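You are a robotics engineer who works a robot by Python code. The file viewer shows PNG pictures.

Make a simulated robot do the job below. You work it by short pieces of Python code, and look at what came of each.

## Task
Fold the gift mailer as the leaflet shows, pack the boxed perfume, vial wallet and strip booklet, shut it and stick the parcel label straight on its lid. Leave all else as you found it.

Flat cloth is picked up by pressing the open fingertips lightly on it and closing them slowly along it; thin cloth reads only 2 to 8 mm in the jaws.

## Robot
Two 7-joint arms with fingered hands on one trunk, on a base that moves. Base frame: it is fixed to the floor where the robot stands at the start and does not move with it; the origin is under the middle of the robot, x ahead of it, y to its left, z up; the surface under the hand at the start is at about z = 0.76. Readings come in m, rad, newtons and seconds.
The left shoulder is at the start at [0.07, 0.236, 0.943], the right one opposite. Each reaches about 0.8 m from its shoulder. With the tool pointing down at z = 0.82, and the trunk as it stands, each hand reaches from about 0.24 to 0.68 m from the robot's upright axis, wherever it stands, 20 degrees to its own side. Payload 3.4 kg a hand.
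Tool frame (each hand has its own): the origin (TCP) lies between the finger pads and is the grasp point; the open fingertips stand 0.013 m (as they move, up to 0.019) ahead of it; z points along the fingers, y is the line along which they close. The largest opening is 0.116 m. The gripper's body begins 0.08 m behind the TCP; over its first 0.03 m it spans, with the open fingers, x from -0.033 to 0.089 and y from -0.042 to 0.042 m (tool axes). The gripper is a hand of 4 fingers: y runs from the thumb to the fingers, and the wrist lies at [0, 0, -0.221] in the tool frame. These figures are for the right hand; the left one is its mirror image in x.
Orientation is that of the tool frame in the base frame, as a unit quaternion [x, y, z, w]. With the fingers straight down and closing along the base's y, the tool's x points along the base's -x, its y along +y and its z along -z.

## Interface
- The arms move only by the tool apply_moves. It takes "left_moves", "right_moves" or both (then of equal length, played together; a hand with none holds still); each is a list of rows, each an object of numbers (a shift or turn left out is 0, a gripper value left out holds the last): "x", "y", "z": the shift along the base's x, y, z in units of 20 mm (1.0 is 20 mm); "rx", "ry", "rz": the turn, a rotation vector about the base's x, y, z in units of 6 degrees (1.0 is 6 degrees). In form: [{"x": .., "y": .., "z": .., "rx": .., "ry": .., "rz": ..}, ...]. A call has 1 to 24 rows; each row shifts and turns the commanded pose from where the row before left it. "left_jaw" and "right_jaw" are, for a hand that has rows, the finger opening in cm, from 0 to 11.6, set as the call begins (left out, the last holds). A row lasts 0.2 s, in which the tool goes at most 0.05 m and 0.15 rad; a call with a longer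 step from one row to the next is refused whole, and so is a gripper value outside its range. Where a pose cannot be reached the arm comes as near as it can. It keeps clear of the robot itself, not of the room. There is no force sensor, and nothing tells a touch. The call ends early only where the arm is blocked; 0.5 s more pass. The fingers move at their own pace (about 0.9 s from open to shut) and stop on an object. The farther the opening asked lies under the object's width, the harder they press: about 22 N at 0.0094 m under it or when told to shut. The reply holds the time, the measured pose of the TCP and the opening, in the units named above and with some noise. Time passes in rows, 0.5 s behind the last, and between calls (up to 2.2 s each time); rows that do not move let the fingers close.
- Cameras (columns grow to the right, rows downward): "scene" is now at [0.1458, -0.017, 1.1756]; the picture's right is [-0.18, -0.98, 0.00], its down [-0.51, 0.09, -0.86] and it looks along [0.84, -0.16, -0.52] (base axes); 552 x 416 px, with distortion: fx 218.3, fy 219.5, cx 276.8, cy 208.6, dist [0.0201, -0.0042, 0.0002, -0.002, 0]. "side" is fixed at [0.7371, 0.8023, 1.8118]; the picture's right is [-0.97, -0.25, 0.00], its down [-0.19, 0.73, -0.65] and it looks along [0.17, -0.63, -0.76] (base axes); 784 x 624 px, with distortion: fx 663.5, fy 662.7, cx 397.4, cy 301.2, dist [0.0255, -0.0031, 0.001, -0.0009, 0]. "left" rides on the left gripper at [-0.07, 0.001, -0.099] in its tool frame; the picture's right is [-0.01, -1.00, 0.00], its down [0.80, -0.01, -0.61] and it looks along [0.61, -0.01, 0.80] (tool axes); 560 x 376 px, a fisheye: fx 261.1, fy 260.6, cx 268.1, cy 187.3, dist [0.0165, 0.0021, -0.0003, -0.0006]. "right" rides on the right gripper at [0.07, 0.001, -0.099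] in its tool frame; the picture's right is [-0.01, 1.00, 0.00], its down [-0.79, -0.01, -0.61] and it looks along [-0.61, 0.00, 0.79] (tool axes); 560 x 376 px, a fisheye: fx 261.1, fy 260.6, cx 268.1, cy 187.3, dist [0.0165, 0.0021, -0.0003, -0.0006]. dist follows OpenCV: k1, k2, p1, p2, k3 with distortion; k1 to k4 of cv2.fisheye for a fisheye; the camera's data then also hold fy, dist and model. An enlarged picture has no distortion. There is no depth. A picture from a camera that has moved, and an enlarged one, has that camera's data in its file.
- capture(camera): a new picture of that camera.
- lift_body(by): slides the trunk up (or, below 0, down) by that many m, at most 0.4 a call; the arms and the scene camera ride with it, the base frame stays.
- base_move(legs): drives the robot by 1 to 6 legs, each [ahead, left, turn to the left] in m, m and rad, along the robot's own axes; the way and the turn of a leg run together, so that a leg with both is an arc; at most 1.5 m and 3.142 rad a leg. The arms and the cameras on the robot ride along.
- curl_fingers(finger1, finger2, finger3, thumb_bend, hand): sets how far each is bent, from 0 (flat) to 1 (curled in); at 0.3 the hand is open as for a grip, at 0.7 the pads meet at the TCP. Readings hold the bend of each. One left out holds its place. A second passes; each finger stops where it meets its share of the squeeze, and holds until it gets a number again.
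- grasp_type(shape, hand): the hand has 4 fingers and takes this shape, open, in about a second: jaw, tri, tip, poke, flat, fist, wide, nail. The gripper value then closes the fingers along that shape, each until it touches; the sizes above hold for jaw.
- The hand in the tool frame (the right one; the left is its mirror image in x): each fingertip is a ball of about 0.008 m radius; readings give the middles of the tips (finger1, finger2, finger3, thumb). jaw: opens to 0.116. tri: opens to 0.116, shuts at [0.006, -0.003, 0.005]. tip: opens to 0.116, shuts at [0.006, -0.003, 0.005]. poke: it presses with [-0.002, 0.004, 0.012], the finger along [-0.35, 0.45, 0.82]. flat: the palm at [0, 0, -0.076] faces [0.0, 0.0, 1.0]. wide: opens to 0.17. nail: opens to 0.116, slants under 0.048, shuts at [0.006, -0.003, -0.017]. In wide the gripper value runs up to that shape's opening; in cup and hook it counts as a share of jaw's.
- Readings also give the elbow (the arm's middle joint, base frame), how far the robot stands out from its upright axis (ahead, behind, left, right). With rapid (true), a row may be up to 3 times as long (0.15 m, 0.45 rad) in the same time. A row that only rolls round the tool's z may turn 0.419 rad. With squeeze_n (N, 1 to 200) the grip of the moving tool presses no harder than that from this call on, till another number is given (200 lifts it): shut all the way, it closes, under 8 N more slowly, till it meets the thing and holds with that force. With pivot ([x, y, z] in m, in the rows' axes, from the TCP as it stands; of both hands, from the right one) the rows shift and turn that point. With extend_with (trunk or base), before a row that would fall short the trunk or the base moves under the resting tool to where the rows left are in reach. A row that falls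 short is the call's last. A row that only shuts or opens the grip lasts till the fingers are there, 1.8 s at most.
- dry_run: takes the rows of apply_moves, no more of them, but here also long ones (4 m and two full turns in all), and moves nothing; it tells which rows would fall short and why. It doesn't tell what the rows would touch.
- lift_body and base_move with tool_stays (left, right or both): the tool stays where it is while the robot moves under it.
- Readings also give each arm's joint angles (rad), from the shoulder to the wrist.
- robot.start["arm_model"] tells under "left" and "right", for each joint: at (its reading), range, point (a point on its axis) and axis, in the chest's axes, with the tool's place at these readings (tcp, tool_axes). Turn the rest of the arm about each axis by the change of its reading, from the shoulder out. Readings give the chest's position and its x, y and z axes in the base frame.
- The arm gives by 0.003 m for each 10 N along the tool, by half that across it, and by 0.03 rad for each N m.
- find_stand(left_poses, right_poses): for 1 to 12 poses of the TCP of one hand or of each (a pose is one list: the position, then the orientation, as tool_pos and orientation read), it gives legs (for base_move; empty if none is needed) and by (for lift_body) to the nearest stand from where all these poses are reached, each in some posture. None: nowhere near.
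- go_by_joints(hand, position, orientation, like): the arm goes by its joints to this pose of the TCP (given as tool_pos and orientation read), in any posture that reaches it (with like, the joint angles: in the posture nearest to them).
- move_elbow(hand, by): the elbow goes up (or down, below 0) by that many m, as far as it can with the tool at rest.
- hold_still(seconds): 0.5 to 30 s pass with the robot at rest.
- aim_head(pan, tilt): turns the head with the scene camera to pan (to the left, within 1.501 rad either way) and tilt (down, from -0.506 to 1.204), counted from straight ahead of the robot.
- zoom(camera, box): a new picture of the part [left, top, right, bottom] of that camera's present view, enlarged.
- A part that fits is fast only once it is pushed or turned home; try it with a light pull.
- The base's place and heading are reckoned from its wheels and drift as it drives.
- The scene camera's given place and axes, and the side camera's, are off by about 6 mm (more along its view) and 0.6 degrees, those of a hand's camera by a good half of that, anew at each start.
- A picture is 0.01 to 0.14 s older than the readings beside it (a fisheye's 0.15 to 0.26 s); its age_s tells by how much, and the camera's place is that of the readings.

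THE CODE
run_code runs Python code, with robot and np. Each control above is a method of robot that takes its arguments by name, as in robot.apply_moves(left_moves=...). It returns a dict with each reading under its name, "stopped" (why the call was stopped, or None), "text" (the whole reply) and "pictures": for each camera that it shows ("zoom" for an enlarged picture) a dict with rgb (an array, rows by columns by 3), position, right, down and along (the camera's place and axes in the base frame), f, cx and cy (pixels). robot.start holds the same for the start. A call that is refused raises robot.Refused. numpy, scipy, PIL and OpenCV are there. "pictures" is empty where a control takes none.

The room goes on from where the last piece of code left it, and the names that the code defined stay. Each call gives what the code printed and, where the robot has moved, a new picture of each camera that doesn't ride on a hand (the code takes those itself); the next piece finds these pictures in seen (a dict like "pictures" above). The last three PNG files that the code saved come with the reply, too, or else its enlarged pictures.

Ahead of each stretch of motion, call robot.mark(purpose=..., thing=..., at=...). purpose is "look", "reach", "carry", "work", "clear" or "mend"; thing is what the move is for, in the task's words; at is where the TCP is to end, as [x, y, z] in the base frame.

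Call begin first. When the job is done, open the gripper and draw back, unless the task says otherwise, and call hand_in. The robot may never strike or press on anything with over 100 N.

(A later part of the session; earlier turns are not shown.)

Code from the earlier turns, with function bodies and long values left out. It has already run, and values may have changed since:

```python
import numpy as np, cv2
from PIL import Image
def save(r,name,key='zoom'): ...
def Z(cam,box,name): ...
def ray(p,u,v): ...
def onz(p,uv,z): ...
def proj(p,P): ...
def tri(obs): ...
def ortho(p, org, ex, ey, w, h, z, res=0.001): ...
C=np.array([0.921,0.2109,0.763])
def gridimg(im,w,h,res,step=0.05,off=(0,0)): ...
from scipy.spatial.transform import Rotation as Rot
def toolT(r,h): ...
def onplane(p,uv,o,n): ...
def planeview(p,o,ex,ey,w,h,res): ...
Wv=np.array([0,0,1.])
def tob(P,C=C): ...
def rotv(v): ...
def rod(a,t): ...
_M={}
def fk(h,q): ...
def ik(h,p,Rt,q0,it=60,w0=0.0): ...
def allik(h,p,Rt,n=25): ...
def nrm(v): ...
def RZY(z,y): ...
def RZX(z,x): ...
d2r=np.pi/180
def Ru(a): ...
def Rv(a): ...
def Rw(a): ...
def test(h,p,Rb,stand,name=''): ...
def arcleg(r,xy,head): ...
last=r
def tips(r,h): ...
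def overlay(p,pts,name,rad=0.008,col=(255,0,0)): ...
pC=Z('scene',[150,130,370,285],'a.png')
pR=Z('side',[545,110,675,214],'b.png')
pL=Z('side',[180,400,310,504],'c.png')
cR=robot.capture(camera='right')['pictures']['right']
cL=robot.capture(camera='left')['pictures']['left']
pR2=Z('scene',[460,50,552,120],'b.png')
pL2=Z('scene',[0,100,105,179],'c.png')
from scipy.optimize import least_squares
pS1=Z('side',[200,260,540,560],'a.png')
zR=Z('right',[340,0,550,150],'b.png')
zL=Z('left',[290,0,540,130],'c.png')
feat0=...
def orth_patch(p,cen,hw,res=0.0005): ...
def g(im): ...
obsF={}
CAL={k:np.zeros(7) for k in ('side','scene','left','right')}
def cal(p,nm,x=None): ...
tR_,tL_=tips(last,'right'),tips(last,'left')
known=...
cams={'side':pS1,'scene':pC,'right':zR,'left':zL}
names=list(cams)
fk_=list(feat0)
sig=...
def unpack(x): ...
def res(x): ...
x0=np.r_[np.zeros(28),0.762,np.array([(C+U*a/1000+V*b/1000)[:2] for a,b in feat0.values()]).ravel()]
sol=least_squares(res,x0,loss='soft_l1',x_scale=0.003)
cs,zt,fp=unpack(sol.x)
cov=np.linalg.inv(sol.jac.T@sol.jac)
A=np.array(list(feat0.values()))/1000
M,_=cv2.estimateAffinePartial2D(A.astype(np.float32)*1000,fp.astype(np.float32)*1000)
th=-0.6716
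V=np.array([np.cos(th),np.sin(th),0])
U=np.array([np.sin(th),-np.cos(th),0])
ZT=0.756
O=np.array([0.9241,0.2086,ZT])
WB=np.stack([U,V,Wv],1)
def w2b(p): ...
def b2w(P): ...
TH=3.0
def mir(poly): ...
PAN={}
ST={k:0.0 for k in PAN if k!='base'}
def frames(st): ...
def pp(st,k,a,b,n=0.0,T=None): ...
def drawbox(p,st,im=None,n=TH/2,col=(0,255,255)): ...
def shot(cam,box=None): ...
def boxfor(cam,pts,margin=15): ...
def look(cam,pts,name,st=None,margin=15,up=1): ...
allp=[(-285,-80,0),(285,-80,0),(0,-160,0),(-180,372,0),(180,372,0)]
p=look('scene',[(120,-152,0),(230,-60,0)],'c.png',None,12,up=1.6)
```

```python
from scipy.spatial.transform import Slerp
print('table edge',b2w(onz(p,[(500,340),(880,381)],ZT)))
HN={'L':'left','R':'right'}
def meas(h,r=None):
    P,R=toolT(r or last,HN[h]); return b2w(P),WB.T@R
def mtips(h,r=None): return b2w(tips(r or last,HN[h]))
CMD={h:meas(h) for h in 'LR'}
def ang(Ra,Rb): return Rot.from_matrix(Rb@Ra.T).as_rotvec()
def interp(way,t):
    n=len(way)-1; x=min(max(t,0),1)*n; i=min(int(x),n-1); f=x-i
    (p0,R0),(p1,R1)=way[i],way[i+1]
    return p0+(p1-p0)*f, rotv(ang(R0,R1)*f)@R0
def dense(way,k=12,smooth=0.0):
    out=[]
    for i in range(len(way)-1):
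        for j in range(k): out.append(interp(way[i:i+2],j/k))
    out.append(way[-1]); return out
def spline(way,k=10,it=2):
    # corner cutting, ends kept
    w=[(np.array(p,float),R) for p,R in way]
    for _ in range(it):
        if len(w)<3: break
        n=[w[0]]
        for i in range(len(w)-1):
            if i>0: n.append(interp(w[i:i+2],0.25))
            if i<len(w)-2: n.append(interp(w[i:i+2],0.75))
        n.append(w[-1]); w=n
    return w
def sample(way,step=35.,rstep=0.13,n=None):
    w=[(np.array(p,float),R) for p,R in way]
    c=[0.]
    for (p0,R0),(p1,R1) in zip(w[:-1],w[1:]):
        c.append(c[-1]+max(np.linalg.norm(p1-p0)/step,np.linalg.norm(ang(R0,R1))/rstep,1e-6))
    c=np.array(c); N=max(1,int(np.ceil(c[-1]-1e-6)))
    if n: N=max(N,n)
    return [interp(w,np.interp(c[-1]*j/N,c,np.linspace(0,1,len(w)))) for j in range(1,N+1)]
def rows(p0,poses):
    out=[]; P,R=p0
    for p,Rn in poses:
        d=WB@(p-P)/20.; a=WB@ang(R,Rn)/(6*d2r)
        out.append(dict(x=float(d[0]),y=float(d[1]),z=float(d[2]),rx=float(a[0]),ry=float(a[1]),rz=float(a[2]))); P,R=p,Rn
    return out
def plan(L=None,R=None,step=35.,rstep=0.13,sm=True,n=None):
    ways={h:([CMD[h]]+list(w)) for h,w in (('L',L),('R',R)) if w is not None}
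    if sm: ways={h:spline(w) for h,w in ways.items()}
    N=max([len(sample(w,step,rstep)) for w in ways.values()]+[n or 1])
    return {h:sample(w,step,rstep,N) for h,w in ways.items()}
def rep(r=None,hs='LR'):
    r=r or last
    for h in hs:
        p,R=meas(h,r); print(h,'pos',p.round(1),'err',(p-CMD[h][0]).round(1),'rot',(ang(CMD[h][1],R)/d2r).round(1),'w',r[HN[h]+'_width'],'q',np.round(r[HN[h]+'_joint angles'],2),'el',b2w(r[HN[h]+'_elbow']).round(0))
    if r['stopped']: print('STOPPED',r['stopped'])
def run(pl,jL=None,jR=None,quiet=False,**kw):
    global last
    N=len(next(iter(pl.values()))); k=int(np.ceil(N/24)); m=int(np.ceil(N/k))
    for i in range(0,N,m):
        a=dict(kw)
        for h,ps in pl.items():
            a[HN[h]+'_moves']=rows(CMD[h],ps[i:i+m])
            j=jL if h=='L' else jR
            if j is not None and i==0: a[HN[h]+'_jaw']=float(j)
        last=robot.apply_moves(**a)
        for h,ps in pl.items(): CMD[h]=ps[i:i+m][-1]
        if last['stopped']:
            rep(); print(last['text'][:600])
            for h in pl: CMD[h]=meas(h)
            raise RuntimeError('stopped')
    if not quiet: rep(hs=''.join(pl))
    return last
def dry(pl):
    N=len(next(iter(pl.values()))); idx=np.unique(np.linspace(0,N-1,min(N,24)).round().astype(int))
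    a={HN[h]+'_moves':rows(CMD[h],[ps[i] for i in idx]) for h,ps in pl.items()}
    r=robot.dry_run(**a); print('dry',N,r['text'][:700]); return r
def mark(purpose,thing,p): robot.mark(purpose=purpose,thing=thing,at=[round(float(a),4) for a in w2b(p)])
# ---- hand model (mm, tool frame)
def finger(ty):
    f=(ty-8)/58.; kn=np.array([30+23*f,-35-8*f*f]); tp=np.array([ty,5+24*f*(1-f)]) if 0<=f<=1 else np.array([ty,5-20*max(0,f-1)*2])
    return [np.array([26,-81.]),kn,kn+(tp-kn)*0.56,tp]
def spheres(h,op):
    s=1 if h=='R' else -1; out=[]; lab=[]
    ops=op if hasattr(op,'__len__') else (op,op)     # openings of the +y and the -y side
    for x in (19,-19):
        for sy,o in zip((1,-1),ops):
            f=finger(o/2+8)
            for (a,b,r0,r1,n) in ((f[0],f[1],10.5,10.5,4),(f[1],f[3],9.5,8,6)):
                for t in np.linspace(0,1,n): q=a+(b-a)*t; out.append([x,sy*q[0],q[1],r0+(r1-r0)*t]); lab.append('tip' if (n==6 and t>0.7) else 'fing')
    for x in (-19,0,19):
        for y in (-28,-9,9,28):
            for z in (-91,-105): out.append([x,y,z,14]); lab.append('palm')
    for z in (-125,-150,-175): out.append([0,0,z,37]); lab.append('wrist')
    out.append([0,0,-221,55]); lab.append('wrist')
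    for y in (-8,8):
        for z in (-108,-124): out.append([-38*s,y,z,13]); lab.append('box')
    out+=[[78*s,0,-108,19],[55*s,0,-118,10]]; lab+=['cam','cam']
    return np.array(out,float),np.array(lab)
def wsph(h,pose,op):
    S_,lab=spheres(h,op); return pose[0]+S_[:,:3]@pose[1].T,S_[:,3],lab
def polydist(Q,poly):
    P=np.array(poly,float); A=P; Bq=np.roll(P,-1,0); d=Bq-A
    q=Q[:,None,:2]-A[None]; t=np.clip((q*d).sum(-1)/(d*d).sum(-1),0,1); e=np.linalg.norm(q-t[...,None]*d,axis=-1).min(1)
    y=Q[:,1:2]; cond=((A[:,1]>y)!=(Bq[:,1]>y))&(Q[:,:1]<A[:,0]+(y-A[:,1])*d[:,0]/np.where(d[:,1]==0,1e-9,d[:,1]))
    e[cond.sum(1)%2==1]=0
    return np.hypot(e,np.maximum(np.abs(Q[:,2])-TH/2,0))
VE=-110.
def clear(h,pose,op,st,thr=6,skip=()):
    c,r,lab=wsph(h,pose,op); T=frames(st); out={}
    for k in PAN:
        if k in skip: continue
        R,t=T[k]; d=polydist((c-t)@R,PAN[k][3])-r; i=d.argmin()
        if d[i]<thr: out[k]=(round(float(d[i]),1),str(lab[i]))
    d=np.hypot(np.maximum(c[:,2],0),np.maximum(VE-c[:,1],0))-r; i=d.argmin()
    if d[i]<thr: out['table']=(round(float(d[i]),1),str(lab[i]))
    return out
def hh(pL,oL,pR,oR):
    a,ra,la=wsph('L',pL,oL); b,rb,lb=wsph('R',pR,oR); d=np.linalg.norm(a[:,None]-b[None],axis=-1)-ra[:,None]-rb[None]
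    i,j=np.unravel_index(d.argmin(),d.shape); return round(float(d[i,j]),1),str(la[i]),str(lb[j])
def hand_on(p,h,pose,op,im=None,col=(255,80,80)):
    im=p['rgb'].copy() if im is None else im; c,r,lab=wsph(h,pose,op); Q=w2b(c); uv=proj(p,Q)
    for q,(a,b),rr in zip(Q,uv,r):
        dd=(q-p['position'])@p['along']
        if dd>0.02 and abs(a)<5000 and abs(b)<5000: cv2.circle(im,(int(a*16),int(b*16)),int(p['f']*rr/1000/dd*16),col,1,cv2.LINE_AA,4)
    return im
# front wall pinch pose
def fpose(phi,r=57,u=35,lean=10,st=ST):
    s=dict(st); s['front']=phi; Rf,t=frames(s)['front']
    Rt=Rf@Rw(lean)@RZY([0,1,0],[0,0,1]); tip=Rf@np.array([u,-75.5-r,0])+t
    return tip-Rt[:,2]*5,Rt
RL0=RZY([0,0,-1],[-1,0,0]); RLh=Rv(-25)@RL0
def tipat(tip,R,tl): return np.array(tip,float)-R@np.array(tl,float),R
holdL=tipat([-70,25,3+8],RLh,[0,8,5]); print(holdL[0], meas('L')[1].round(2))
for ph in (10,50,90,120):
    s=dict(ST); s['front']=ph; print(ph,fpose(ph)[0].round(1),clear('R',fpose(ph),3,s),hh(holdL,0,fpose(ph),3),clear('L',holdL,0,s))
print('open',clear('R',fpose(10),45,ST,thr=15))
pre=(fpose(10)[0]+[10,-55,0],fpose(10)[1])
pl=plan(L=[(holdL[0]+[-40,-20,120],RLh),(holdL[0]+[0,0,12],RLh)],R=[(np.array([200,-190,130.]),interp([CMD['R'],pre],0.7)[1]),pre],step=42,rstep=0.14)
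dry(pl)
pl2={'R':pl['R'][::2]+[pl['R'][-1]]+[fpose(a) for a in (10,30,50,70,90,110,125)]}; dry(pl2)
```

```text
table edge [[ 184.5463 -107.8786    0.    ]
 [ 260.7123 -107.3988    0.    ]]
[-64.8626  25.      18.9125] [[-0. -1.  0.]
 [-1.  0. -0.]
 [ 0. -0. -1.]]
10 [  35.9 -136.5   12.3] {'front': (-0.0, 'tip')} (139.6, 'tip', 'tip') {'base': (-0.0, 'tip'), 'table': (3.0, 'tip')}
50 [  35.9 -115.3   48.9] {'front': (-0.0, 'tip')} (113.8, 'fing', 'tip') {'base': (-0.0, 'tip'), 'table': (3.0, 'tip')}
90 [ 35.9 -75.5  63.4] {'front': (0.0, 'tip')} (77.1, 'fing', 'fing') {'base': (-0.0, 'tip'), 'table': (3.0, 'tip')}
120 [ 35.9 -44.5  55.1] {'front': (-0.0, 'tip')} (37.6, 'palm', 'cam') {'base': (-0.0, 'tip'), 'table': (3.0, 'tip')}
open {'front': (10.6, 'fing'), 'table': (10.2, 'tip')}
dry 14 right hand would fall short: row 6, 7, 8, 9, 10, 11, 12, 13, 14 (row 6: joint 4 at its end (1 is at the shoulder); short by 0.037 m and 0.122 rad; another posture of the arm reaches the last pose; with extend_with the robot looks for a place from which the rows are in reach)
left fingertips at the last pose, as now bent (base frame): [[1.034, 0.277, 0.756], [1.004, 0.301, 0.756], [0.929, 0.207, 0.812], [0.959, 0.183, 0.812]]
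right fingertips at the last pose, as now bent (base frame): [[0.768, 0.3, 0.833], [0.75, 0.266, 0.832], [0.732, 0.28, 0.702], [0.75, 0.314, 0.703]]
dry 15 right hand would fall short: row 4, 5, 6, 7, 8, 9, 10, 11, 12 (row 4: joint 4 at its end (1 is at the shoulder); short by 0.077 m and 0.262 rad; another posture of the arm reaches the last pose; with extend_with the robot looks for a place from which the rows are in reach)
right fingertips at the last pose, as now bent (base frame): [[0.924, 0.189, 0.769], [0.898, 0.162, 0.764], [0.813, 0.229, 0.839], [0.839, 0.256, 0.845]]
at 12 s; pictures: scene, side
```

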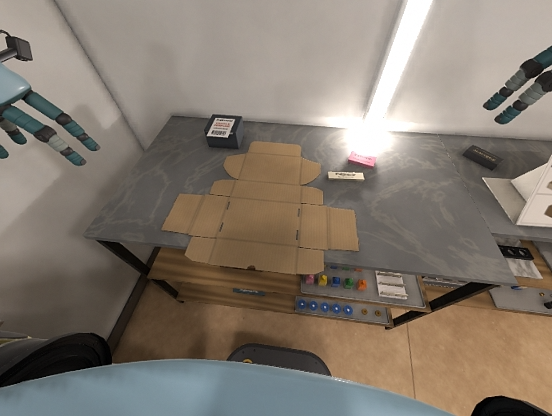

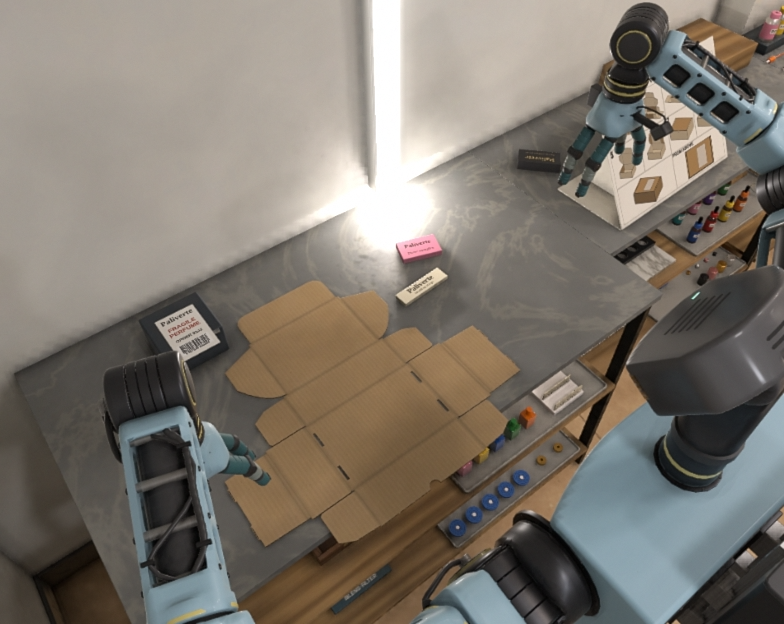

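```python
def chest(r=None):
    r=r or last; return np.array(r['chest position']),np.array(r['chest axes']).T
def fkb(h,q,r=None):
    c,A=chest(r); P,R,pts,_=fk(HN[h],q); return b2w(c+A@P),WB.T@A@R,b2w(c+pts@A.T)
print(fkb('R',last['right_joint angles'])[0],meas('R')[0])
c,A=chest(); print(np.array(last['chest axes']), fkb('L',last['left_joint angles'])[0],meas('L')[0])
```

```text
[435.3869 -17.7055 380.1269] [435.4564 -16.5323 378.8   ]
[[ 0.7803 -0.6254 -0.0021]
 [ 0.6254  0.7803 -0.0003]
 [ 0.0018 -0.0011  1.    ]] [-324.2467 -103.1744  310.9773] [-325.2557 -101.5382  307.8   ]
at 12 s; pictures: none, as the robot has not moved
```

```python
def toch(pose,r=None):
    c,A=chest(r); return A.T@(w2b(pose[0])-c),A.T@WB@pose[1]
def ikb(h,pose,q0): return ik(HN[h],*toch(pose),q0)
def margin(h,q): rg=_M[HN[h]][5]; return min((q-rg[:,0]).min(),(rg[:,1]-q).min())
def nullopt(h,pose,q,it=8,qref=None):
    rg=_M[HN[h]][5]; mid=rg.mean(1); half=(rg[:,1]-rg[:,0])/2
    for _ in range(it):
        P,R,pts,axs=fk(HN[h],q); J=np.vstack([np.cross(axs,P-pts).T,0.2*axs.T]); n=np.linalg.svd(J)[2][-1]
        gr=((q-mid)/half)**5/half
        q2,e=ikb(h,pose,q-np.clip(n@gr*0.4,-0.05,0.05)*n)
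        if e<1e-3: q=q2
    return q
def sols(h,pose,n=25):
    o=allik(HN[h],*toch(pose),n); out=[]
    for m,q in o:
        q=nullopt(h,pose,q,25)
        if all(np.abs(q-a).max()>0.4 for a in out): out.append(q)
    for q in out: print('  ',q.round(2),'m %.2f'%margin(h,q),'el',fkb(h,q)[2][3].round(0))
    return out
def sim(h,poses,q=None,every=1,pr=True):
    q=np.array(last[HN[h]+'_joint angles']) if q is None else np.array(q); Q=[]
    for i,ps in enumerate(poses):
        q,e=ikb(h,ps,q); q=nullopt(h,ps,q,2); Q.append(q)
        if pr and (i%every==0 or e>1e-3 or i==len(poses)-1): print(i,q.round(2),'m %.2f'%margin(h,q),'el',fkb(h,q)[2][3].round(0),'FAIL %.3f'%e if e>1e-3 else '')
    return Q
pre=(fpose(12)[0]+[10,-45,0],fpose(12)[1])
o=sols('R',pre)
for q in o:
    print('fold'); sim('R',[fpose(a) for a in range(12,126,8)],q,every=4)
```

```text
[-0.21  0.29 -1.35  1.95  1.67  1.18 -1.67] m 0.56 el [ 382. -459.   73.]
   [-0.06  0.31 -1.48  1.95 -1.37 -1.32  1.49] m 0.56 el [ 388. -422.   70.]
   [-0.93 -0.14 -0.77  1.95  0.8   0.46 -1.35] m 0.22 el [ 273. -611.  162.]
fold
0 [-0.14  0.23 -1.27  1.9   1.77  1.11 -1.72] m 0.61 el [ 365. -439.   68.] 
4 [-0.15 -0.02 -1.04  2.17  2.48  1.44 -2.38] m 0.34 el [ 300. -436.   67.] 
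8 [ 0.12 -0.4  -0.67  1.94  2.86  1.97 -2.62] m 0.00 el [ 207. -356.   98.] FAIL 0.001
9 [ 0.15 -0.4  -0.65  1.91  2.86  2.01 -2.6 ] m 0.00 el [ 208. -349.  100.] FAIL 0.027
10 [ 0.16 -0.4  -0.63  1.87  2.86  2.01 -2.59] m 0.00 el [ 208. -346.  100.] FAIL 0.052
11 [ 0.17 -0.4  -0.6   1.84  2.86  2.01 -2.59] m 0.00 el [ 209. -343.  101.] FAIL 0.078
12 [ 0.18 -0.4  -0.57  1.79  2.86  2.01 -2.6 ] m 0.00 el [ 210. -339.  102.] FAIL 0.103
13 [ 0.2  -0.4  -0.54  1.75  2.86  2.01 -2.61] m 0.00 el [ 210. -335.  102.] FAIL 0.127
14 [ 0.13 -0.4  -0.33  1.86  2.86  2.01 -2.83] m 0.00 el [ 215. -348.   96.] FAIL 0.159
fold
0 [ 0.    0.26 -1.39  1.9  -1.28 -1.24  1.46] m 0.61 el [ 374. -403.   67.] 
4 [-0.04  0.04 -1.09  2.17 -0.59 -1.51  0.86] m 0.34 el [ 317. -407.   64.] 
8 [ 0.26 -0.25 -0.74  1.94 -0.05 -2.    0.71] m 0.01 el [ 244. -321.   93.] 
12 [ 0.89 -0.07 -0.84  1.29  1.01 -1.96  1.06] m 0.04 el [ 291. -186.  182.] 
14 [ 1.11 -0.2  -0.9   0.69  1.25 -1.94  0.87] m 0.07 el [ 255. -164.  237.] 
fold
0 [-0.83 -0.25 -0.72  1.9   0.91  0.38 -1.46] m 0.16 el [ 245. -586.  147.] 
4 [-0.63 -0.36 -0.88  2.17  2.27  1.07 -2.77] m 0.04 el [ 214. -539.  126.] 
8 [ 0.12 -0.4  -0.67  1.94  2.86  1.97 -2.62] m 0.00 el [ 207. -356.   98.] FAIL 0.001
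9 [ 0.15 -0.4  -0.65  1.91  2.86  2.01 -2.6 ] m 0.00 el [ 208. -349.  100.] FAIL 0.027
10 [ 0.16 -0.4  -0.63  1.87  2.86  2.01 -2.59] m 0.00 el [ 208. -346.  100.] FAIL 0.052
11 [ 0.17 -0.4  -0.6   1.84  2.86  2.01 -2.59] m 0.00 el [ 209. -343.  101.] FAIL 0.078
12 [ 0.18 -0.4  -0.57  1.79  2.86  2.01 -2.6 ] m 0.00 el [ 210. -339.  102.] FAIL 0.103
13 [ 0.2  -0.4  -0.54  1.75  2.86  2.01 -2.61] m 0.00 el [ 210. -335.  102.] FAIL 0.127
14 [ 0.13 -0.4  -0.33  1.86  2.86  2.01 -2.83] m 0.00 el [ 215. -348.   96.] FAIL 0.159
at 12 s; pictures: none, as the robot has not moved
```

```python
def jpath(h,q1,pose,n=10,q0=None,p0=None):
    q0=np.array(last[HN[h]+'_joint angles']) if q0 is None else q0; p0=p0 or CMD[h]
    tr=[fkb(h,q0+(q1-q0)*t)[:2] for t in np.linspace(0,1,n+1)]
    e0=p0[0]-tr[0][0]; e1=pose[0]-tr[-1][0]
    out=[(p+e0*(1-t)+e1*t,R) for (p,R),t in zip(tr,np.linspace(0,1,n+1))]; out[-1]=pose
    return out[1:]
jp=jpath('R',o[1],pre)
for p_,R_ in jp: print(p_.round(0),R_[:,2].round(2),R_[:,1].round(2))
way=[(np.array([330,-50,270.]),RZY([-0.25,0.2,-0.95],[-0.8,0.6,0])),(np.array([170,-140,130.]),RZY([-0.45,0.5,-0.7],[-0.2,0.75,0.6])),(np.array([80,-185,40.]),RZY([-0.3,0.85,-0.4],[0,0.4,0.9])),pre]
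plR=plan(R=way,step=42,rstep=0.14)
Q=sim('R',plR['R'],every=2)
dry({'R':plR['R'][1::2]+[pre]+[fpose(a) for a in (12,30,45,60,75,90,105,115,125)]})
```

```text
[452.  29. 296.] [ 0.28 -0.   -0.96] [-0.93  0.25 -0.27]
[457.  64. 218.] [ 0.51  0.06 -0.86] [-0.8   0.41 -0.44]
[444.  87. 145.] [ 0.64  0.19 -0.74] [-0.7   0.53 -0.47]
[408.  96.  74.] [ 0.67  0.38 -0.64] [-0.71  0.6  -0.38]
[351.  85.  11.] [ 0.59  0.57 -0.58] [-0.77  0.6  -0.19]
[280.  53. -38.] [ 0.42  0.73 -0.54] [-0.84  0.54  0.08]
[205.   1. -65.] [ 0.23  0.84 -0.49] [-0.81  0.45  0.39]
[135. -62. -64.] [ 0.04  0.9  -0.43] [-0.64  0.35  0.69]
[  80. -125.  -35.] [-0.11  0.94 -0.33] [-0.35  0.27  0.9 ]
[  46. -181.   14.] [-0.17  0.96 -0.2 ] [0.   0.21 0.98]
0 [ 2.32  1.   -1.82  1.51  1.99 -1.92 -0.89] m 0.08 el [ 546. -278.  450.] 
2 [ 2.25  1.13 -1.78  1.78  2.01 -1.73 -0.51] m 0.28 el [ 566. -295.  424.] 
4 [ 2.15  1.26 -1.75  2.06  1.95 -1.49 -0.13] m 0.45 el [ 583. -314.  396.] 
6 [ 2.02  1.36 -1.74  2.37  1.76 -1.21  0.29] m 0.14 el [ 592. -331.  371.] 
8 [ 2.03  1.26 -1.97  2.51  1.46 -0.93  0.74] m 0.00 el [ 584. -308.  377.] FAIL 0.024
9 [ 2.13  1.06 -2.2   2.51  1.23 -0.76  1.1 ] m 0.00 el [ 558. -269.  407.] FAIL 0.044
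10 [ 2.09  0.71 -2.29  2.51  0.74 -0.79  1.78] m 0.00 el [ 492. -207.  433.] FAIL 0.059
11 [ 1.77  0.17 -2.34  2.51  0.23 -1.53  2.44] m 0.00 el [ 358. -137.  373.] FAIL 0.046
12 [ 1.67  0.01 -2.41  2.51  0.12 -1.78  2.55] m 0.00 el [ 316. -134.  343.] FAIL 0.010
14 [ 1.51 -0.4  -2.49  2.18  0.3  -2.01  2.73] m 0.00 el [ 209. -165.  300.] FAIL 0.008
15 [ 1.4  -0.4  -2.5   2.02  0.23 -2.01  2.62] m 0.00 el [ 209. -171.  273.] FAIL 0.027
dry 18 right hand would fall short: row 5, 6, 7, 8, 9, 10, 11, 12, 13 (row 5: joint 4 at its end (1 is at the shoulder); short by 0.084 m and 0.244 rad; another posture of the arm reaches the last pose; with extend_with the robot looks for a place from which the rows are in reach)
right fingertips at the last pose, as now bent (base frame): [[0.924, 0.188, 0.769], [0.898, 0.161, 0.764], [0.813, 0.229, 0.839], [0.839, 0.256, 0.845]]
at 12 s; pictures: scene, side
```

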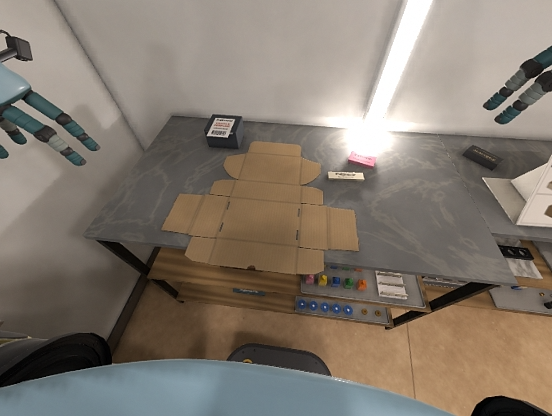

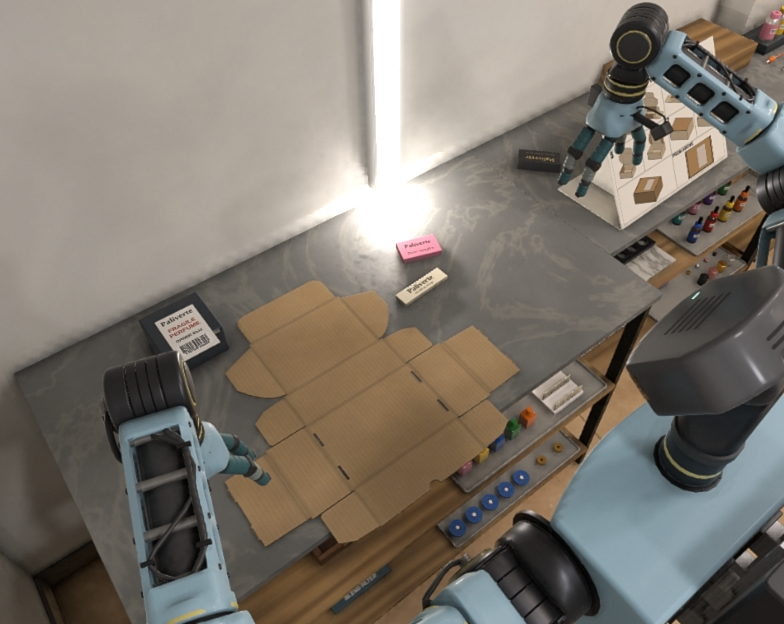

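```python
def bywrist(w,z,y): R=RZY(z,y); return np.array(w,float)+221*R[:,2],R
print(fkb('R',last['right_joint angles'])[2][[1,3,5]].round(0))
way=[bywrist([400,-70,430],[-0.25,0.2,-0.95],[-0.8,0.6,0.2]),bywrist([320,-150,280],[-0.5,0.4,-0.75],[-0.3,0.75,0.55]),bywrist([200,-330,140],[-0.5,0.72,-0.45],[-0.1,0.5,0.85]),bywrist([110,-400,70],[-0.25,0.93,-0.25],[0,0.25,0.95]),pre]
for p_,R_ in way: print(p_.round(0))
plR=plan(R=way,step=42,rstep=0.14)
Q=sim('R',plR['R'],every=2)
print([clear('R',ps,45,ST,thr=25) for ps in plR['R']])
dry({'R':plR['R'][1::2]+[pre]+[fpose(a) for a in (12,30,45,60,75,90,105,115,125)]})
```

```text
[[ 331. -408.  339.]
 [ 534. -270.  462.]
 [ 435.  -18.  602.]]
[345. -26. 221.]
[208. -60. 112.]
[  88. -169.   39.]
[  54. -193.   14.]
[  46. -181.   14.]
0 [ 2.3   1.   -1.83  1.51  1.98 -1.91 -0.91] m 0.10 el [ 547. -277.  447.] 
2 [ 2.19  1.14 -1.81  1.76  1.96 -1.68 -0.56] m 0.33 el [ 568. -292.  414.] 
4 [ 2.05  1.25 -1.79  2.    1.88 -1.41 -0.22] m 0.52 el [ 582. -307.  385.] 
6 [ 1.89  1.31 -1.8   2.21  1.71 -1.1   0.13] m 0.31 el [ 588. -315.  363.] 
8 [ 1.69  1.29 -1.84  2.4   1.3  -0.8   0.63] m 0.12 el [ 586. -308.  343.] 
10 [ 1.46  1.13 -1.94  2.51  0.45 -0.75  1.35] m 0.00 el [ 568. -271.  313.] FAIL 0.010
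11 [ 1.3   0.97 -2.01  2.51 -0.02 -0.91  1.66] m 0.00 el [ 542. -244.  279.] FAIL 0.017
12 [ 1.08  0.79 -2.05  2.51 -0.35 -1.22  1.75] m 0.00 el [ 508. -230.  229.] FAIL 0.005
14 [ 0.68  0.48 -2.02  2.27 -0.78 -1.58  1.71] m 0.24 el [ 434. -257.  133.] 
16 [ 0.43  0.26 -1.9   1.95 -1.04 -1.72  1.64] m 0.28 el [ 374. -304.   88.] 
[{}, {}, {}, {}, {}, {}, {}, {}, {}, {}, {}, {'feR': (24.4, 'tip')}, {'front': (10.5, 'tip'), 'feR': (6.8, 'tip')}, {'front': (6.3, 'tip'), 'feR': (13.2, 'tip')}, {'front': (18.2, 'tip')}, {}, {'front': (20.2, 'tip')}]
dry 18 right hand would fall short: row 6, 7, 8, 9, 10, 11 (row 6: joint 4 at its end (1 is at the shoulder); short by 0.07 m and 0.175 rad; another posture of the arm reaches the last pose; with extend_with the robot looks for a place from which the rows are in reach)
right fingertips at the last pose, as now bent (base frame): [[0.924, 0.188, 0.769], [0.898, 0.161, 0.764], [0.813, 0.229, 0.839], [0.839, 0.256, 0.845]]
at 12 s; pictures: scene, side
```

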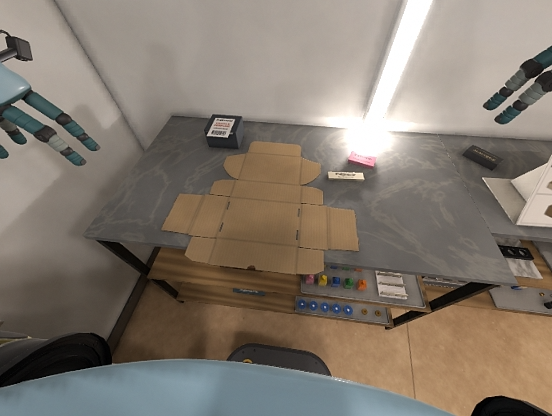

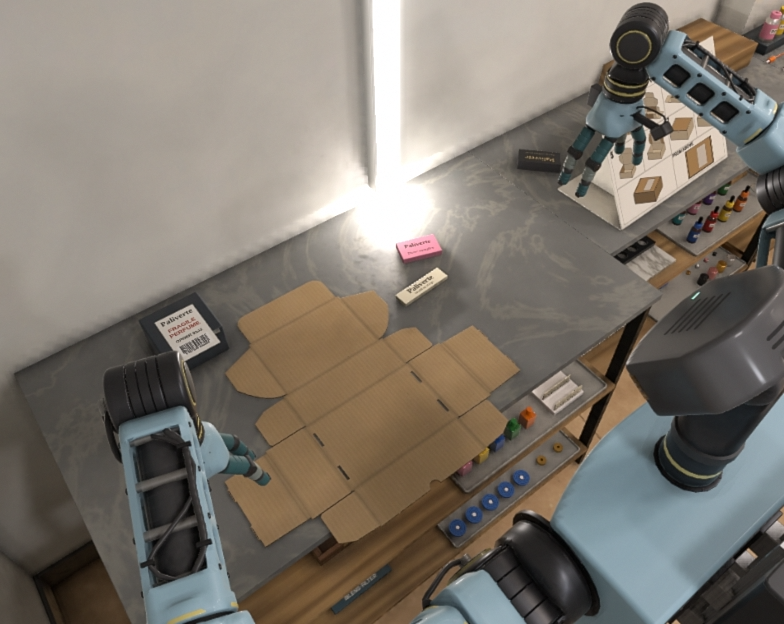

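```python
way=[bywrist([300,-70,470],[-0.2,0.1,-0.95],[-0.8,0.6,0.2]),bywrist([130,-190,310],[-0.25,0.25,-0.93],[-0.3,0.9,0.3]),bywrist([70,-320,190],[-0.2,0.65,-0.72],[0,0.7,0.7]),bywrist([80,-400,85],[-0.17,0.93,-0.3],[0,0.3,0.95]),pre]
for p_,R_ in way: print(p_.round(0))
plR=plan(R=way,step=42,rstep=0.14)
Q=sim('R',plR['R'],every=2)
print([clear('R',ps,45,ST,thr=25) for ps in plR['R']])
dry({'R':plR['R'][1::2]+[pre]+[fpose(a) for a in (12,30,45,60,75,90,105,115,125)]})
```

```text
[255. -47. 255.]
[  74. -134.  103.]
[  25. -175.   29.]
[  42. -193.   18.]
[  46. -181.   14.]
0 [ 2.31  0.96 -1.82  1.51  2.01 -1.92 -0.86] m 0.09 el [ 539. -272.  454.] 
2 [ 2.23  0.99 -1.8   1.76  2.05 -1.71 -0.43] m 0.29 el [ 545. -269.  440.] 
4 [ 2.14  0.98 -1.78  1.97  2.   -1.5  -0.  ] m 0.51 el [ 543. -259.  428.] 
6 [ 2.04  0.91 -1.78  2.15  1.85 -1.3   0.44] m 0.36 el [ 529. -237.  420.] 
8 [ 1.95  0.74 -1.81  2.26  1.62 -1.15  0.94] m 0.25 el [ 496. -202.  414.] 
10 [ 1.84  0.49 -1.87  2.32  1.25 -1.11  1.55] m 0.19 el [ 436. -162.  399.] 
12 [ 1.67  0.17 -1.97  2.31  0.79 -1.35  2.12] m 0.20 el [ 352. -135.  355.] 
14 [ 1.46 -0.08 -2.11  2.22  0.45 -1.71  2.37] m 0.29 el [ 286. -141.  294.] 
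16 [ 1.28 -0.21 -2.28  2.12  0.17 -2.    2.4 ] m 0.00 el [ 253. -162.  244.] 
17 [ 1.41 -0.4  -2.42  2.07  0.32 -2.01  2.63] m 0.00 el [ 207. -170.  278.] FAIL 0.011
18 [ 1.4  -0.4  -2.5   2.02  0.23 -2.01  2.62] m 0.00 el [ 209. -171.  273.] FAIL 0.027
[{}, {}, {}, {}, {}, {}, {}, {}, {}, {}, {}, {}, {}, {'front': (22.7, 'tip')}, {}, {}, {}, {}, {'front': (20.2, 'tip')}]
dry 19 right hand would fall short: row 8, 9, 10, 11, 12 (row 8: the arm would meet the robot's body; short by 0.021 m and 0.227 rad; another posture of the arm reaches the last pose; with extend_with the robot looks for a place from which the rows are in reach)
right fingertips at the last pose, as now bent (base frame): [[0.924, 0.188, 0.769], [0.898, 0.161, 0.764], [0.813, 0.229, 0.839], [0.839, 0.256, 0.845]]
at 12 s; pictures: scene, side
```

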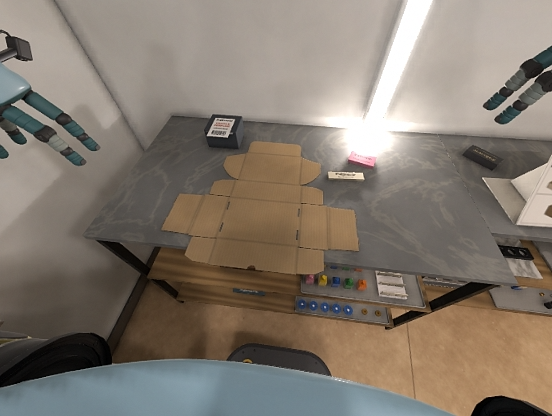

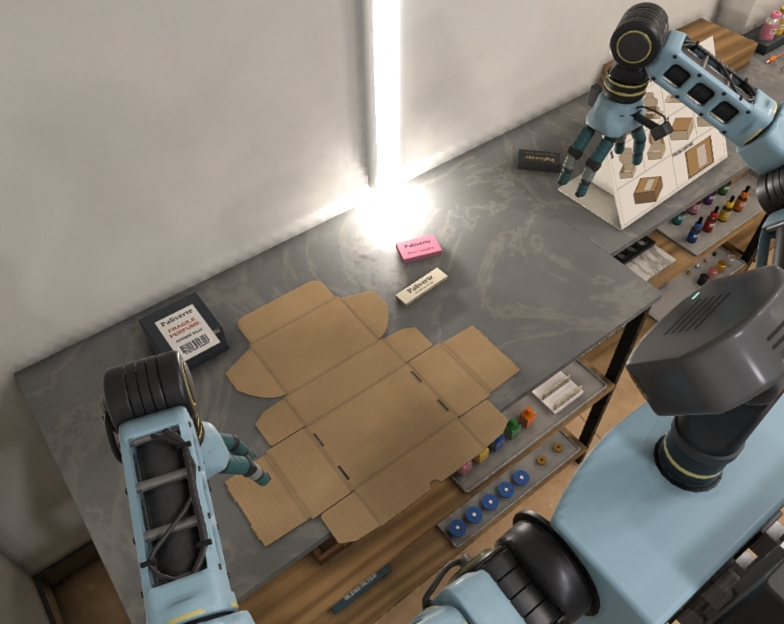

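```python
Rh=fpose(42)[1]
hook=tipat([36,-134,-19],Rh,[0,-28,9]); prehook=(hook[0]+[4,-36,0],Rh)
print(hook[0],fpose(42)[0],clear('R',hook,40,ST,thr=15),clear('R',prehook,40,ST,thr=15))
o=sols('R',prehook)
way=[bywrist([330,-80,450],[-0.2,0.15,-0.95],[-0.8,0.6,0.2]),bywrist([170,-220,270],[-0.3,0.35,-0.88],[-0.3,0.85,0.4]),(prehook[0]+[15,-15,35],Rh),prehook]
for p_,R_ in way: print(p_.round(0))
plR=plan(R=way,step=42,rstep=0.14)
Q=sim('R',plR['R']+[hook]+[fpose(a) for a in (42,60,75,90,105,115,125)],every=2)
print([clear('R',ps,40,ST,thr=25) for ps in plR['R']])
dry({'R':plR['R'][1::2]+[prehook,hook]+[fpose(a) for a in (42,60,75,90,105,115,125)]})
```

```text
[  37.5628 -121.851     7.7387] [  35.8682 -121.5185   42.9353] {'front': (-0.7, 'fing'), 'table': (11.5, 'tip')} {'front': (8.5, 'tip')}
   [-0.25  0.11 -1.11  2.16  2.36  1.32 -2.22] m 0.35 el [ 335. -465.   69.]
   [-0.14  0.16 -1.18  2.16 -0.73 -1.39  1.  ] m 0.35 el [ 347. -437.   66.]
   [ 0.78  0.24 -1.8   2.16 -0.15 -1.76  1.74] m 0.24 el [ 369. -223.  140.]
   [ 1.55 -0.15 -2.23  2.16 -2.65  1.63 -0.63] m 0.21 el [ 268. -142.  315.]
[285. -46. 236.]
[ 103. -142.   74.]
[  57. -173.   43.]
[  42. -158.    8.]
0 [ 2.3   0.98 -1.82  1.53  2.   -1.91 -0.86] m 0.10 el [ 544. -275.  450.] 
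2 [ 2.22  1.07 -1.8   1.82  2.   -1.67 -0.42] m 0.33 el [ 557. -280.  427.] 
4 [ 2.1   1.1  -1.79  2.07  1.9  -1.44  0.  ] m 0.44 el [ 562. -278.  409.] 
6 [ 1.98  1.05 -1.8   2.28  1.7  -1.23  0.46] m 0.23 el [ 555. -260.  397.] 
8 [ 1.85  0.9  -1.84  2.42  1.36 -1.11  0.99] m 0.10 el [ 528. -223.  383.] 
10 [ 1.65  0.61 -1.9   2.47  0.86 -1.21  1.65] m 0.04 el [ 466. -169.  349.] 
12 [ 1.45  0.28 -1.98  2.42  0.47 -1.59  2.07] m 0.10 el [ 381. -142.  293.] 
14 [ 1.24  0.06 -2.08  2.16  0.23 -1.75  2.19] m 0.26 el [ 322. -154.  235.] 
16 [ 1.27  0.13 -1.94  2.17  0.29 -1.7   2.05] m 0.30 el [ 341. -149.  248.] 
18 [ 1.33  0.28 -1.58  1.95  1.05 -1.44  1.66] m 0.56 el [ 379. -146.  273.] 
20 [ 1.32  0.16 -1.46  1.37  1.62 -1.52  1.21] m 0.49 el [ 346. -142.  274.] 
22 [ 1.31 -0.14 -1.45  0.63  1.85 -1.76  0.85] m 0.25 el [ 264. -150.  274.] 
[{}, {}, {}, {}, {}, {}, {}, {}, {}, {}, {}, {}, {'front': (22.5, 'tip')}, {'front': (17.6, 'tip')}, {'front': (8.5, 'tip'), 'table': (19.2, 'tip')}]
dry 16 right hand would fall short: row 7, 8 (row 7: the arm would meet the robot's body; short by 0.009 m and 0.052 rad; another posture of the arm reaches the last pose; with extend_with the robot looks for a place from which the rows are in reach)
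right fingertips at the last pose, as now bent (base frame): [[0.924, 0.188, 0.769], [0.898, 0.161, 0.764], [0.813, 0.229, 0.839], [0.839, 0.256, 0.845]]
at 12 s; pictures: scene, side
```

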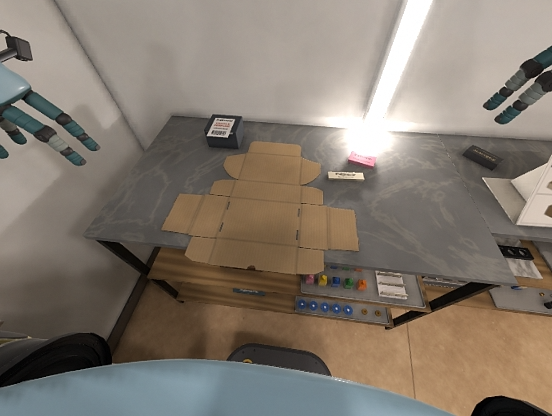

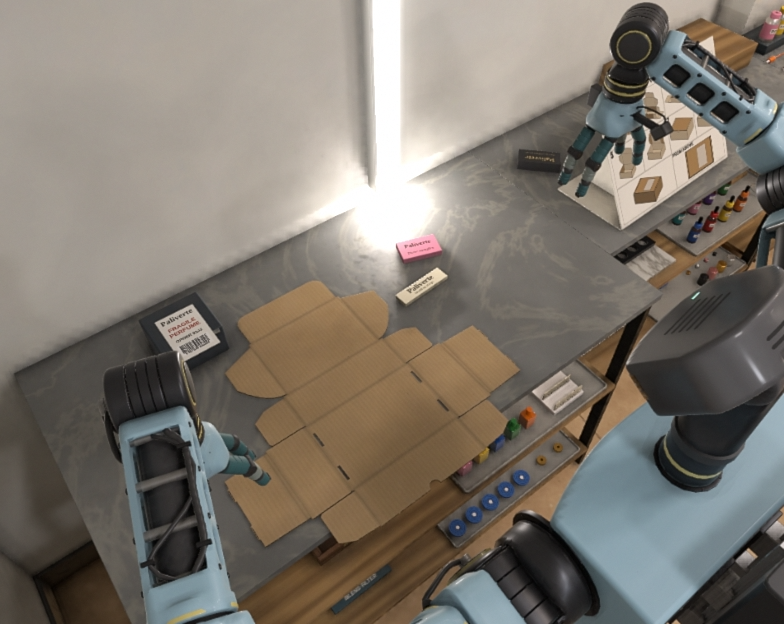

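```python
def fpush(phi,pitch,r=58,u=36,lean=12,op=40,st=ST):
    s=dict(st); s['front']=phi; Rf,t=frames(s)['front']
    s['front']=pitch; Rt=frames(s)['front'][0]@Rw(lean)@RZY([0,1,0],[0,0,1])
    return tipat(Rf@np.array([u,-75.5-r,-9.5])+t,Rt,[0,-(op/2+8),9])
for lean,pitch,u_,mid in ((12,48,40,[190,-200,290]),(20,45,45,[190,-200,290]),(20,50,45,[170,-190,280]),(5,48,40,[150,-190,290])):
    Rh=fpose(pitch,lean=lean)[1]
    hook=tipat([u_,-136,-21],Rh,[0,-28,9]); prehook=(hook[0]+[4,-33,0],Rh)
    way=[bywrist([330,-70,450],[-0.2,0.1,-0.95],[-0.8,0.6,0.2]),bywrist(mid,[-0.3,0.25,-0.92],[-0.3,0.85,0.4]),(prehook[0]+[10,-3,35],Ru(-8)@Rh),prehook]
    plR=plan(R=way,step=42,rstep=0.14)
    print(lean,pitch,clear('R',hook,40,ST,thr=15),min([min([v[0] for v in clear('R',ps,40,ST,thr=50).values()]+[99]) for ps in plR['R']]))
    r_=robot.dry_run(right_moves=rows(CMD['R'],plR['R']+[hook]+[fpush(a,b,u=u_,lean=lean) for a,b in ((30,55),(60,70),(90,85),(125,100))])); print(len(plR['R']),r_['text'][:200])
```

```text
12 48 {'base': (10.0, 'tip'), 'front': (-0.5, 'fing'), 'table': (4.5, 'tip')} 1.5
15 every row is in reach
right fingertips at the last pose, as now bent (base frame): [[0.944, 0.165, 0.802], [0.92, 0.137, 0.794], [0.818, 0.217, 0.817], [0.843, 0.246, 0.825]]
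20 45 {'base': (10.4, 'tip'), 'front': (-0.4, 'fing'), 'table': (5.1, 'tip')} 2.1
15 every row is in reach
right fingertips at the last pose, as now bent (base frame): [[0.941, 0.16, 0.804], [0.917, 0.133, 0.792], [0.815, 0.214, 0.814], [0.839, 0.24, 0.827]]
20 50 {'base': (5.9, 'tip'), 'front': (-2.3, 'fing'), 'table': (1.0, 'tip')} -2.0
15 every row is in reach
right fingertips at the last pose, as now bent (base frame): [[0.941, 0.16, 0.804], [0.917, 0.133, 0.792], [0.815, 0.214, 0.814], [0.839, 0.24, 0.827]]
5 48 {'base': (12.2, 'tip'), 'front': (-1.0, 'fing'), 'table': (6.2, 'tip')} 3.2
16 every row is in reach
right fingertips at the last pose, as now bent (base frame): [[0.945, 0.166, 0.8], [0.921, 0.136, 0.797], [0.819, 0.217, 0.819], [0.843, 0.246, 0.823]]
at 12 s; pictures: scene, side
```

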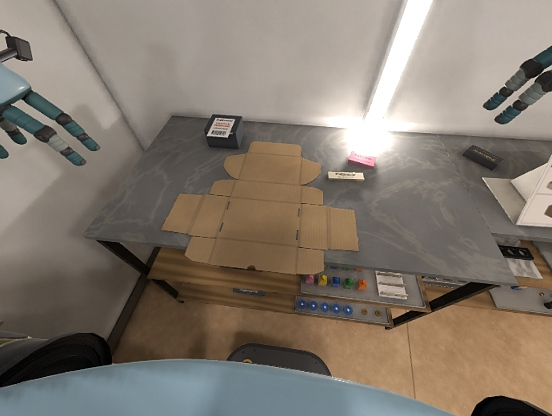

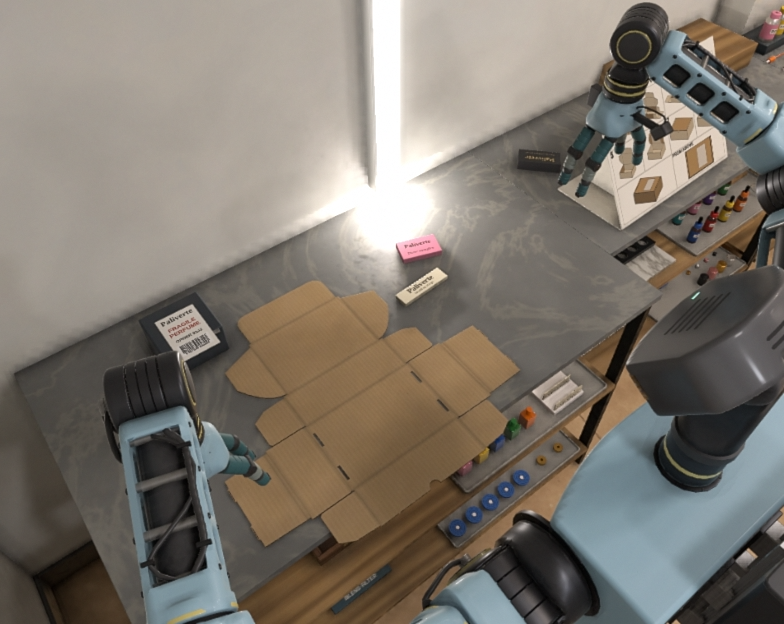

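```python
lean,pitch,u_=12,47,40
Rh=fpose(pitch,lean=lean)[1]
hook=tipat([u_,-136,-19],Rh,[0,-33,10]); prehook=(hook[0]+[3,-34,0],Rh)
way=[bywrist([330,-70,450],[-0.2,0.1,-0.95],[-0.8,0.6,0.2]),bywrist([190,-200,295],[-0.3,0.25,-0.92],[-0.3,0.85,0.4]),(prehook[0]+[10,-5,40],Ru(-8)@Rh),prehook]
pl=plan(L=[(holdL[0]+[-50,-25,110],RLh),(holdL[0]+[0,0,10],RLh)],R=way,step=42,rstep=0.14)
print(clear('R',hook,50,ST,thr=15),[min([v[0] for v in clear('R',ps,50,ST,thr=50).values()]+[99]) for ps in pl['R']])
d=dry(pl)
if 'every row' in d['text']:
    mark('reach','gift mailer: base and front wall',prehook[0])
    run(pl,jL=0,jR=5.0)
    print(last['left_fingertips'],last['right_fingertips'],last['chest position'])
    p=look('scene',[(-150,-190,0),(150,100,0),(-150,25,150)],None,up=1.6); im=drawbox(p,ST); im=hand_on(p,'L',meas('L'),0,im); im=hand_on(p,'R',meas('R'),50,im); Image.fromarray(im).save('a.png')
    Image.fromarray(np.vstack([shot('left')['rgb'],shot('right')['rgb']])).save('b.png')
```

```text
{'base': (13.4, 'tip'), 'front': (-3.5, 'fing'), 'table': (14.5, 'tip')} [99, 99, 99, 99, 99, 99, 99, 99, 99, 99, 99, 41.8, 29.3, 16.1, 11.5]
dry 15 every row is in reach
left fingertips at the last pose, as now bent (base frame): [[1.034, 0.277, 0.754], [1.004, 0.301, 0.754], [0.93, 0.207, 0.809], [0.959, 0.184, 0.809]]
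right fingertips at the last pose, as now bent (base frame): [[0.827, 0.254, 0.811], [0.808, 0.222, 0.806], [0.733, 0.281, 0.715], [0.752, 0.314, 0.721]]
L pos [-66.   23.7  30.9] err [-1.1 -1.3  2. ] rot [-0.  -0.1 -0.2] w 0.0001 q [-1.17  2.48  0.65  1.61  2.46 -0.71  1.89] el [-290. -186.  407.]
R pos [  44.9 -155.2   11.2] err [-0.2 -2.6  0.5] rot [ 0.1 -0.2  0.1] w 0.0495 q [ 1.59 -0.07 -2.21  2.21  0.51 -1.52  2.48] el [ 290. -135.  328.]
[[-0.0191, 0.0075, 0.0063], [0.0193, 0.0056, 0.0048], [0.0194, -0.0069, 0.005], [-0.0195, -0.0047, 0.0058]] [[0.0188, 0.032, 0.0053], [-0.0193, 0.0336, 0.005], [-0.019, -0.0327, 0.0048], [0.0193, -0.0336, 0.0051]] [0.4944, 0.4327, 1.0956]
at 16 s; pictures: scene, side, a.png, b.png
```

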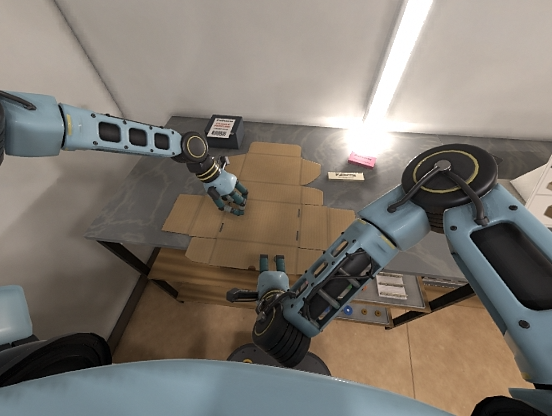

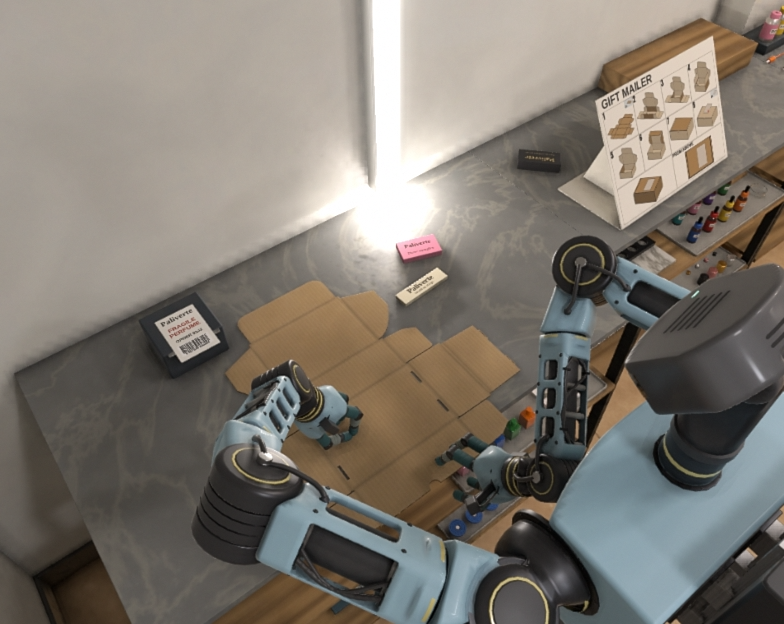

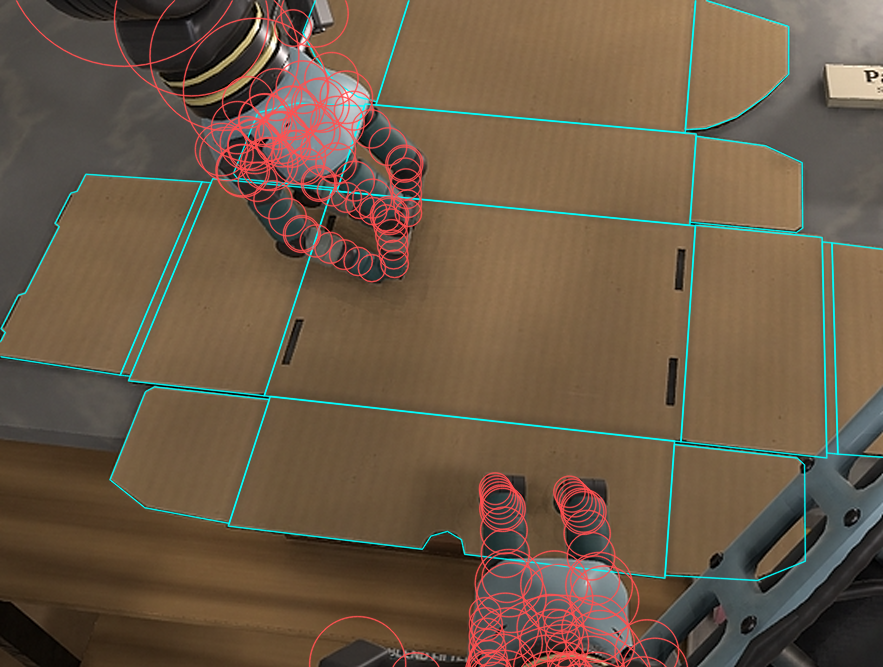

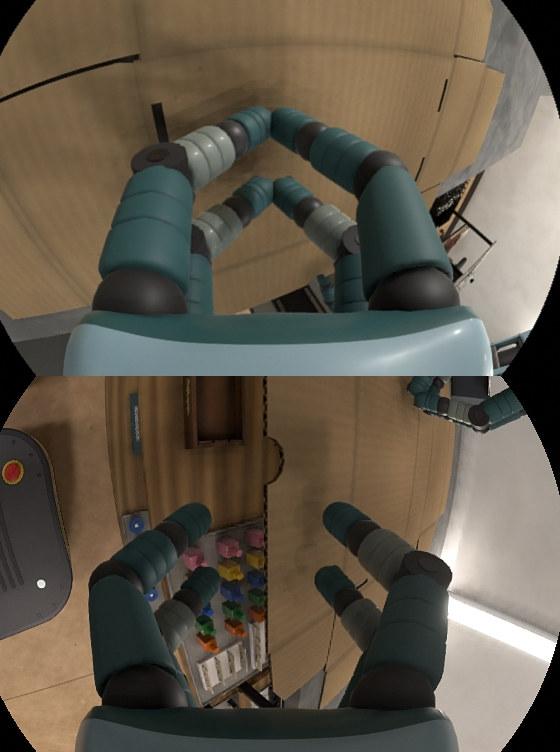

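```python
def finview(h,name):
    p=shot(HN[h]); P,R=toolT(last,HN[h]); s=1 if h=='R' else -1
    im=planeview(p,P+R@np.array([s*0.019,0,-0.04]),R[:,1],R[:,2],0.16,0.12,0.0003); return gridimg(im,0,0,0.0003,step=0.01,off=(0,-0.04))
Image.fromarray(np.hstack([finview('L',0),finview('R',0)])).save('a.png')
mark('reach','gift mailer: front wall',hook[0])
run(plan(L=[(holdL[0]+[0,0,-3],RLh)],R=[(hook[0]+[0,0,-2],Rh)],step=12))
print(last['left_fingertips'],mtips('L').round(1),mtips('R').round(1),last['left_bend'])
Image.fromarray(np.vstack([shot('left')['rgb'],shot('right')['rgb']])).save('b.png')
```

```text
L pos [-64.   24.4  21.5] err [ 0.9 -0.6  5.6] rot [ 0.4 -0.1 -0.1] w 0.0001 q [-1.15  2.54  0.57  1.6   2.58 -0.65  1.8 ] el [-282. -186.  413.]
R pos [  40.8 -119.6    9.8] err [-1.3 -1.1  1.1] rot [ 0.1 -0.2  0.1] w 0.0495 q [ 1.63 -0.02 -2.21  2.14  0.51 -1.4   2.42] el [ 305. -135.  336.]
[[-0.0199, 0.006, 0.0043], [0.0187, 0.0051, 0.0041], [0.0197, -0.0049, 0.0038], [-0.0199, -0.0026, 0.0042]] [[-67.6  44.3  15.2]
 [-66.9   5.7  15.5]
 [-57.9   4.7  20. ]
 [-59.8  44.3  19. ]] [[  21.2  -95.4   30.7]
 [  58.5  -88.9   26.3]
 [  58.5 -137.6  -18.8]
 [  21.  -143.5  -13.9]] [0.71, 0.71, 0.71, 0.7]
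at 18 s; pictures: scene, side, a.png, b.png
```

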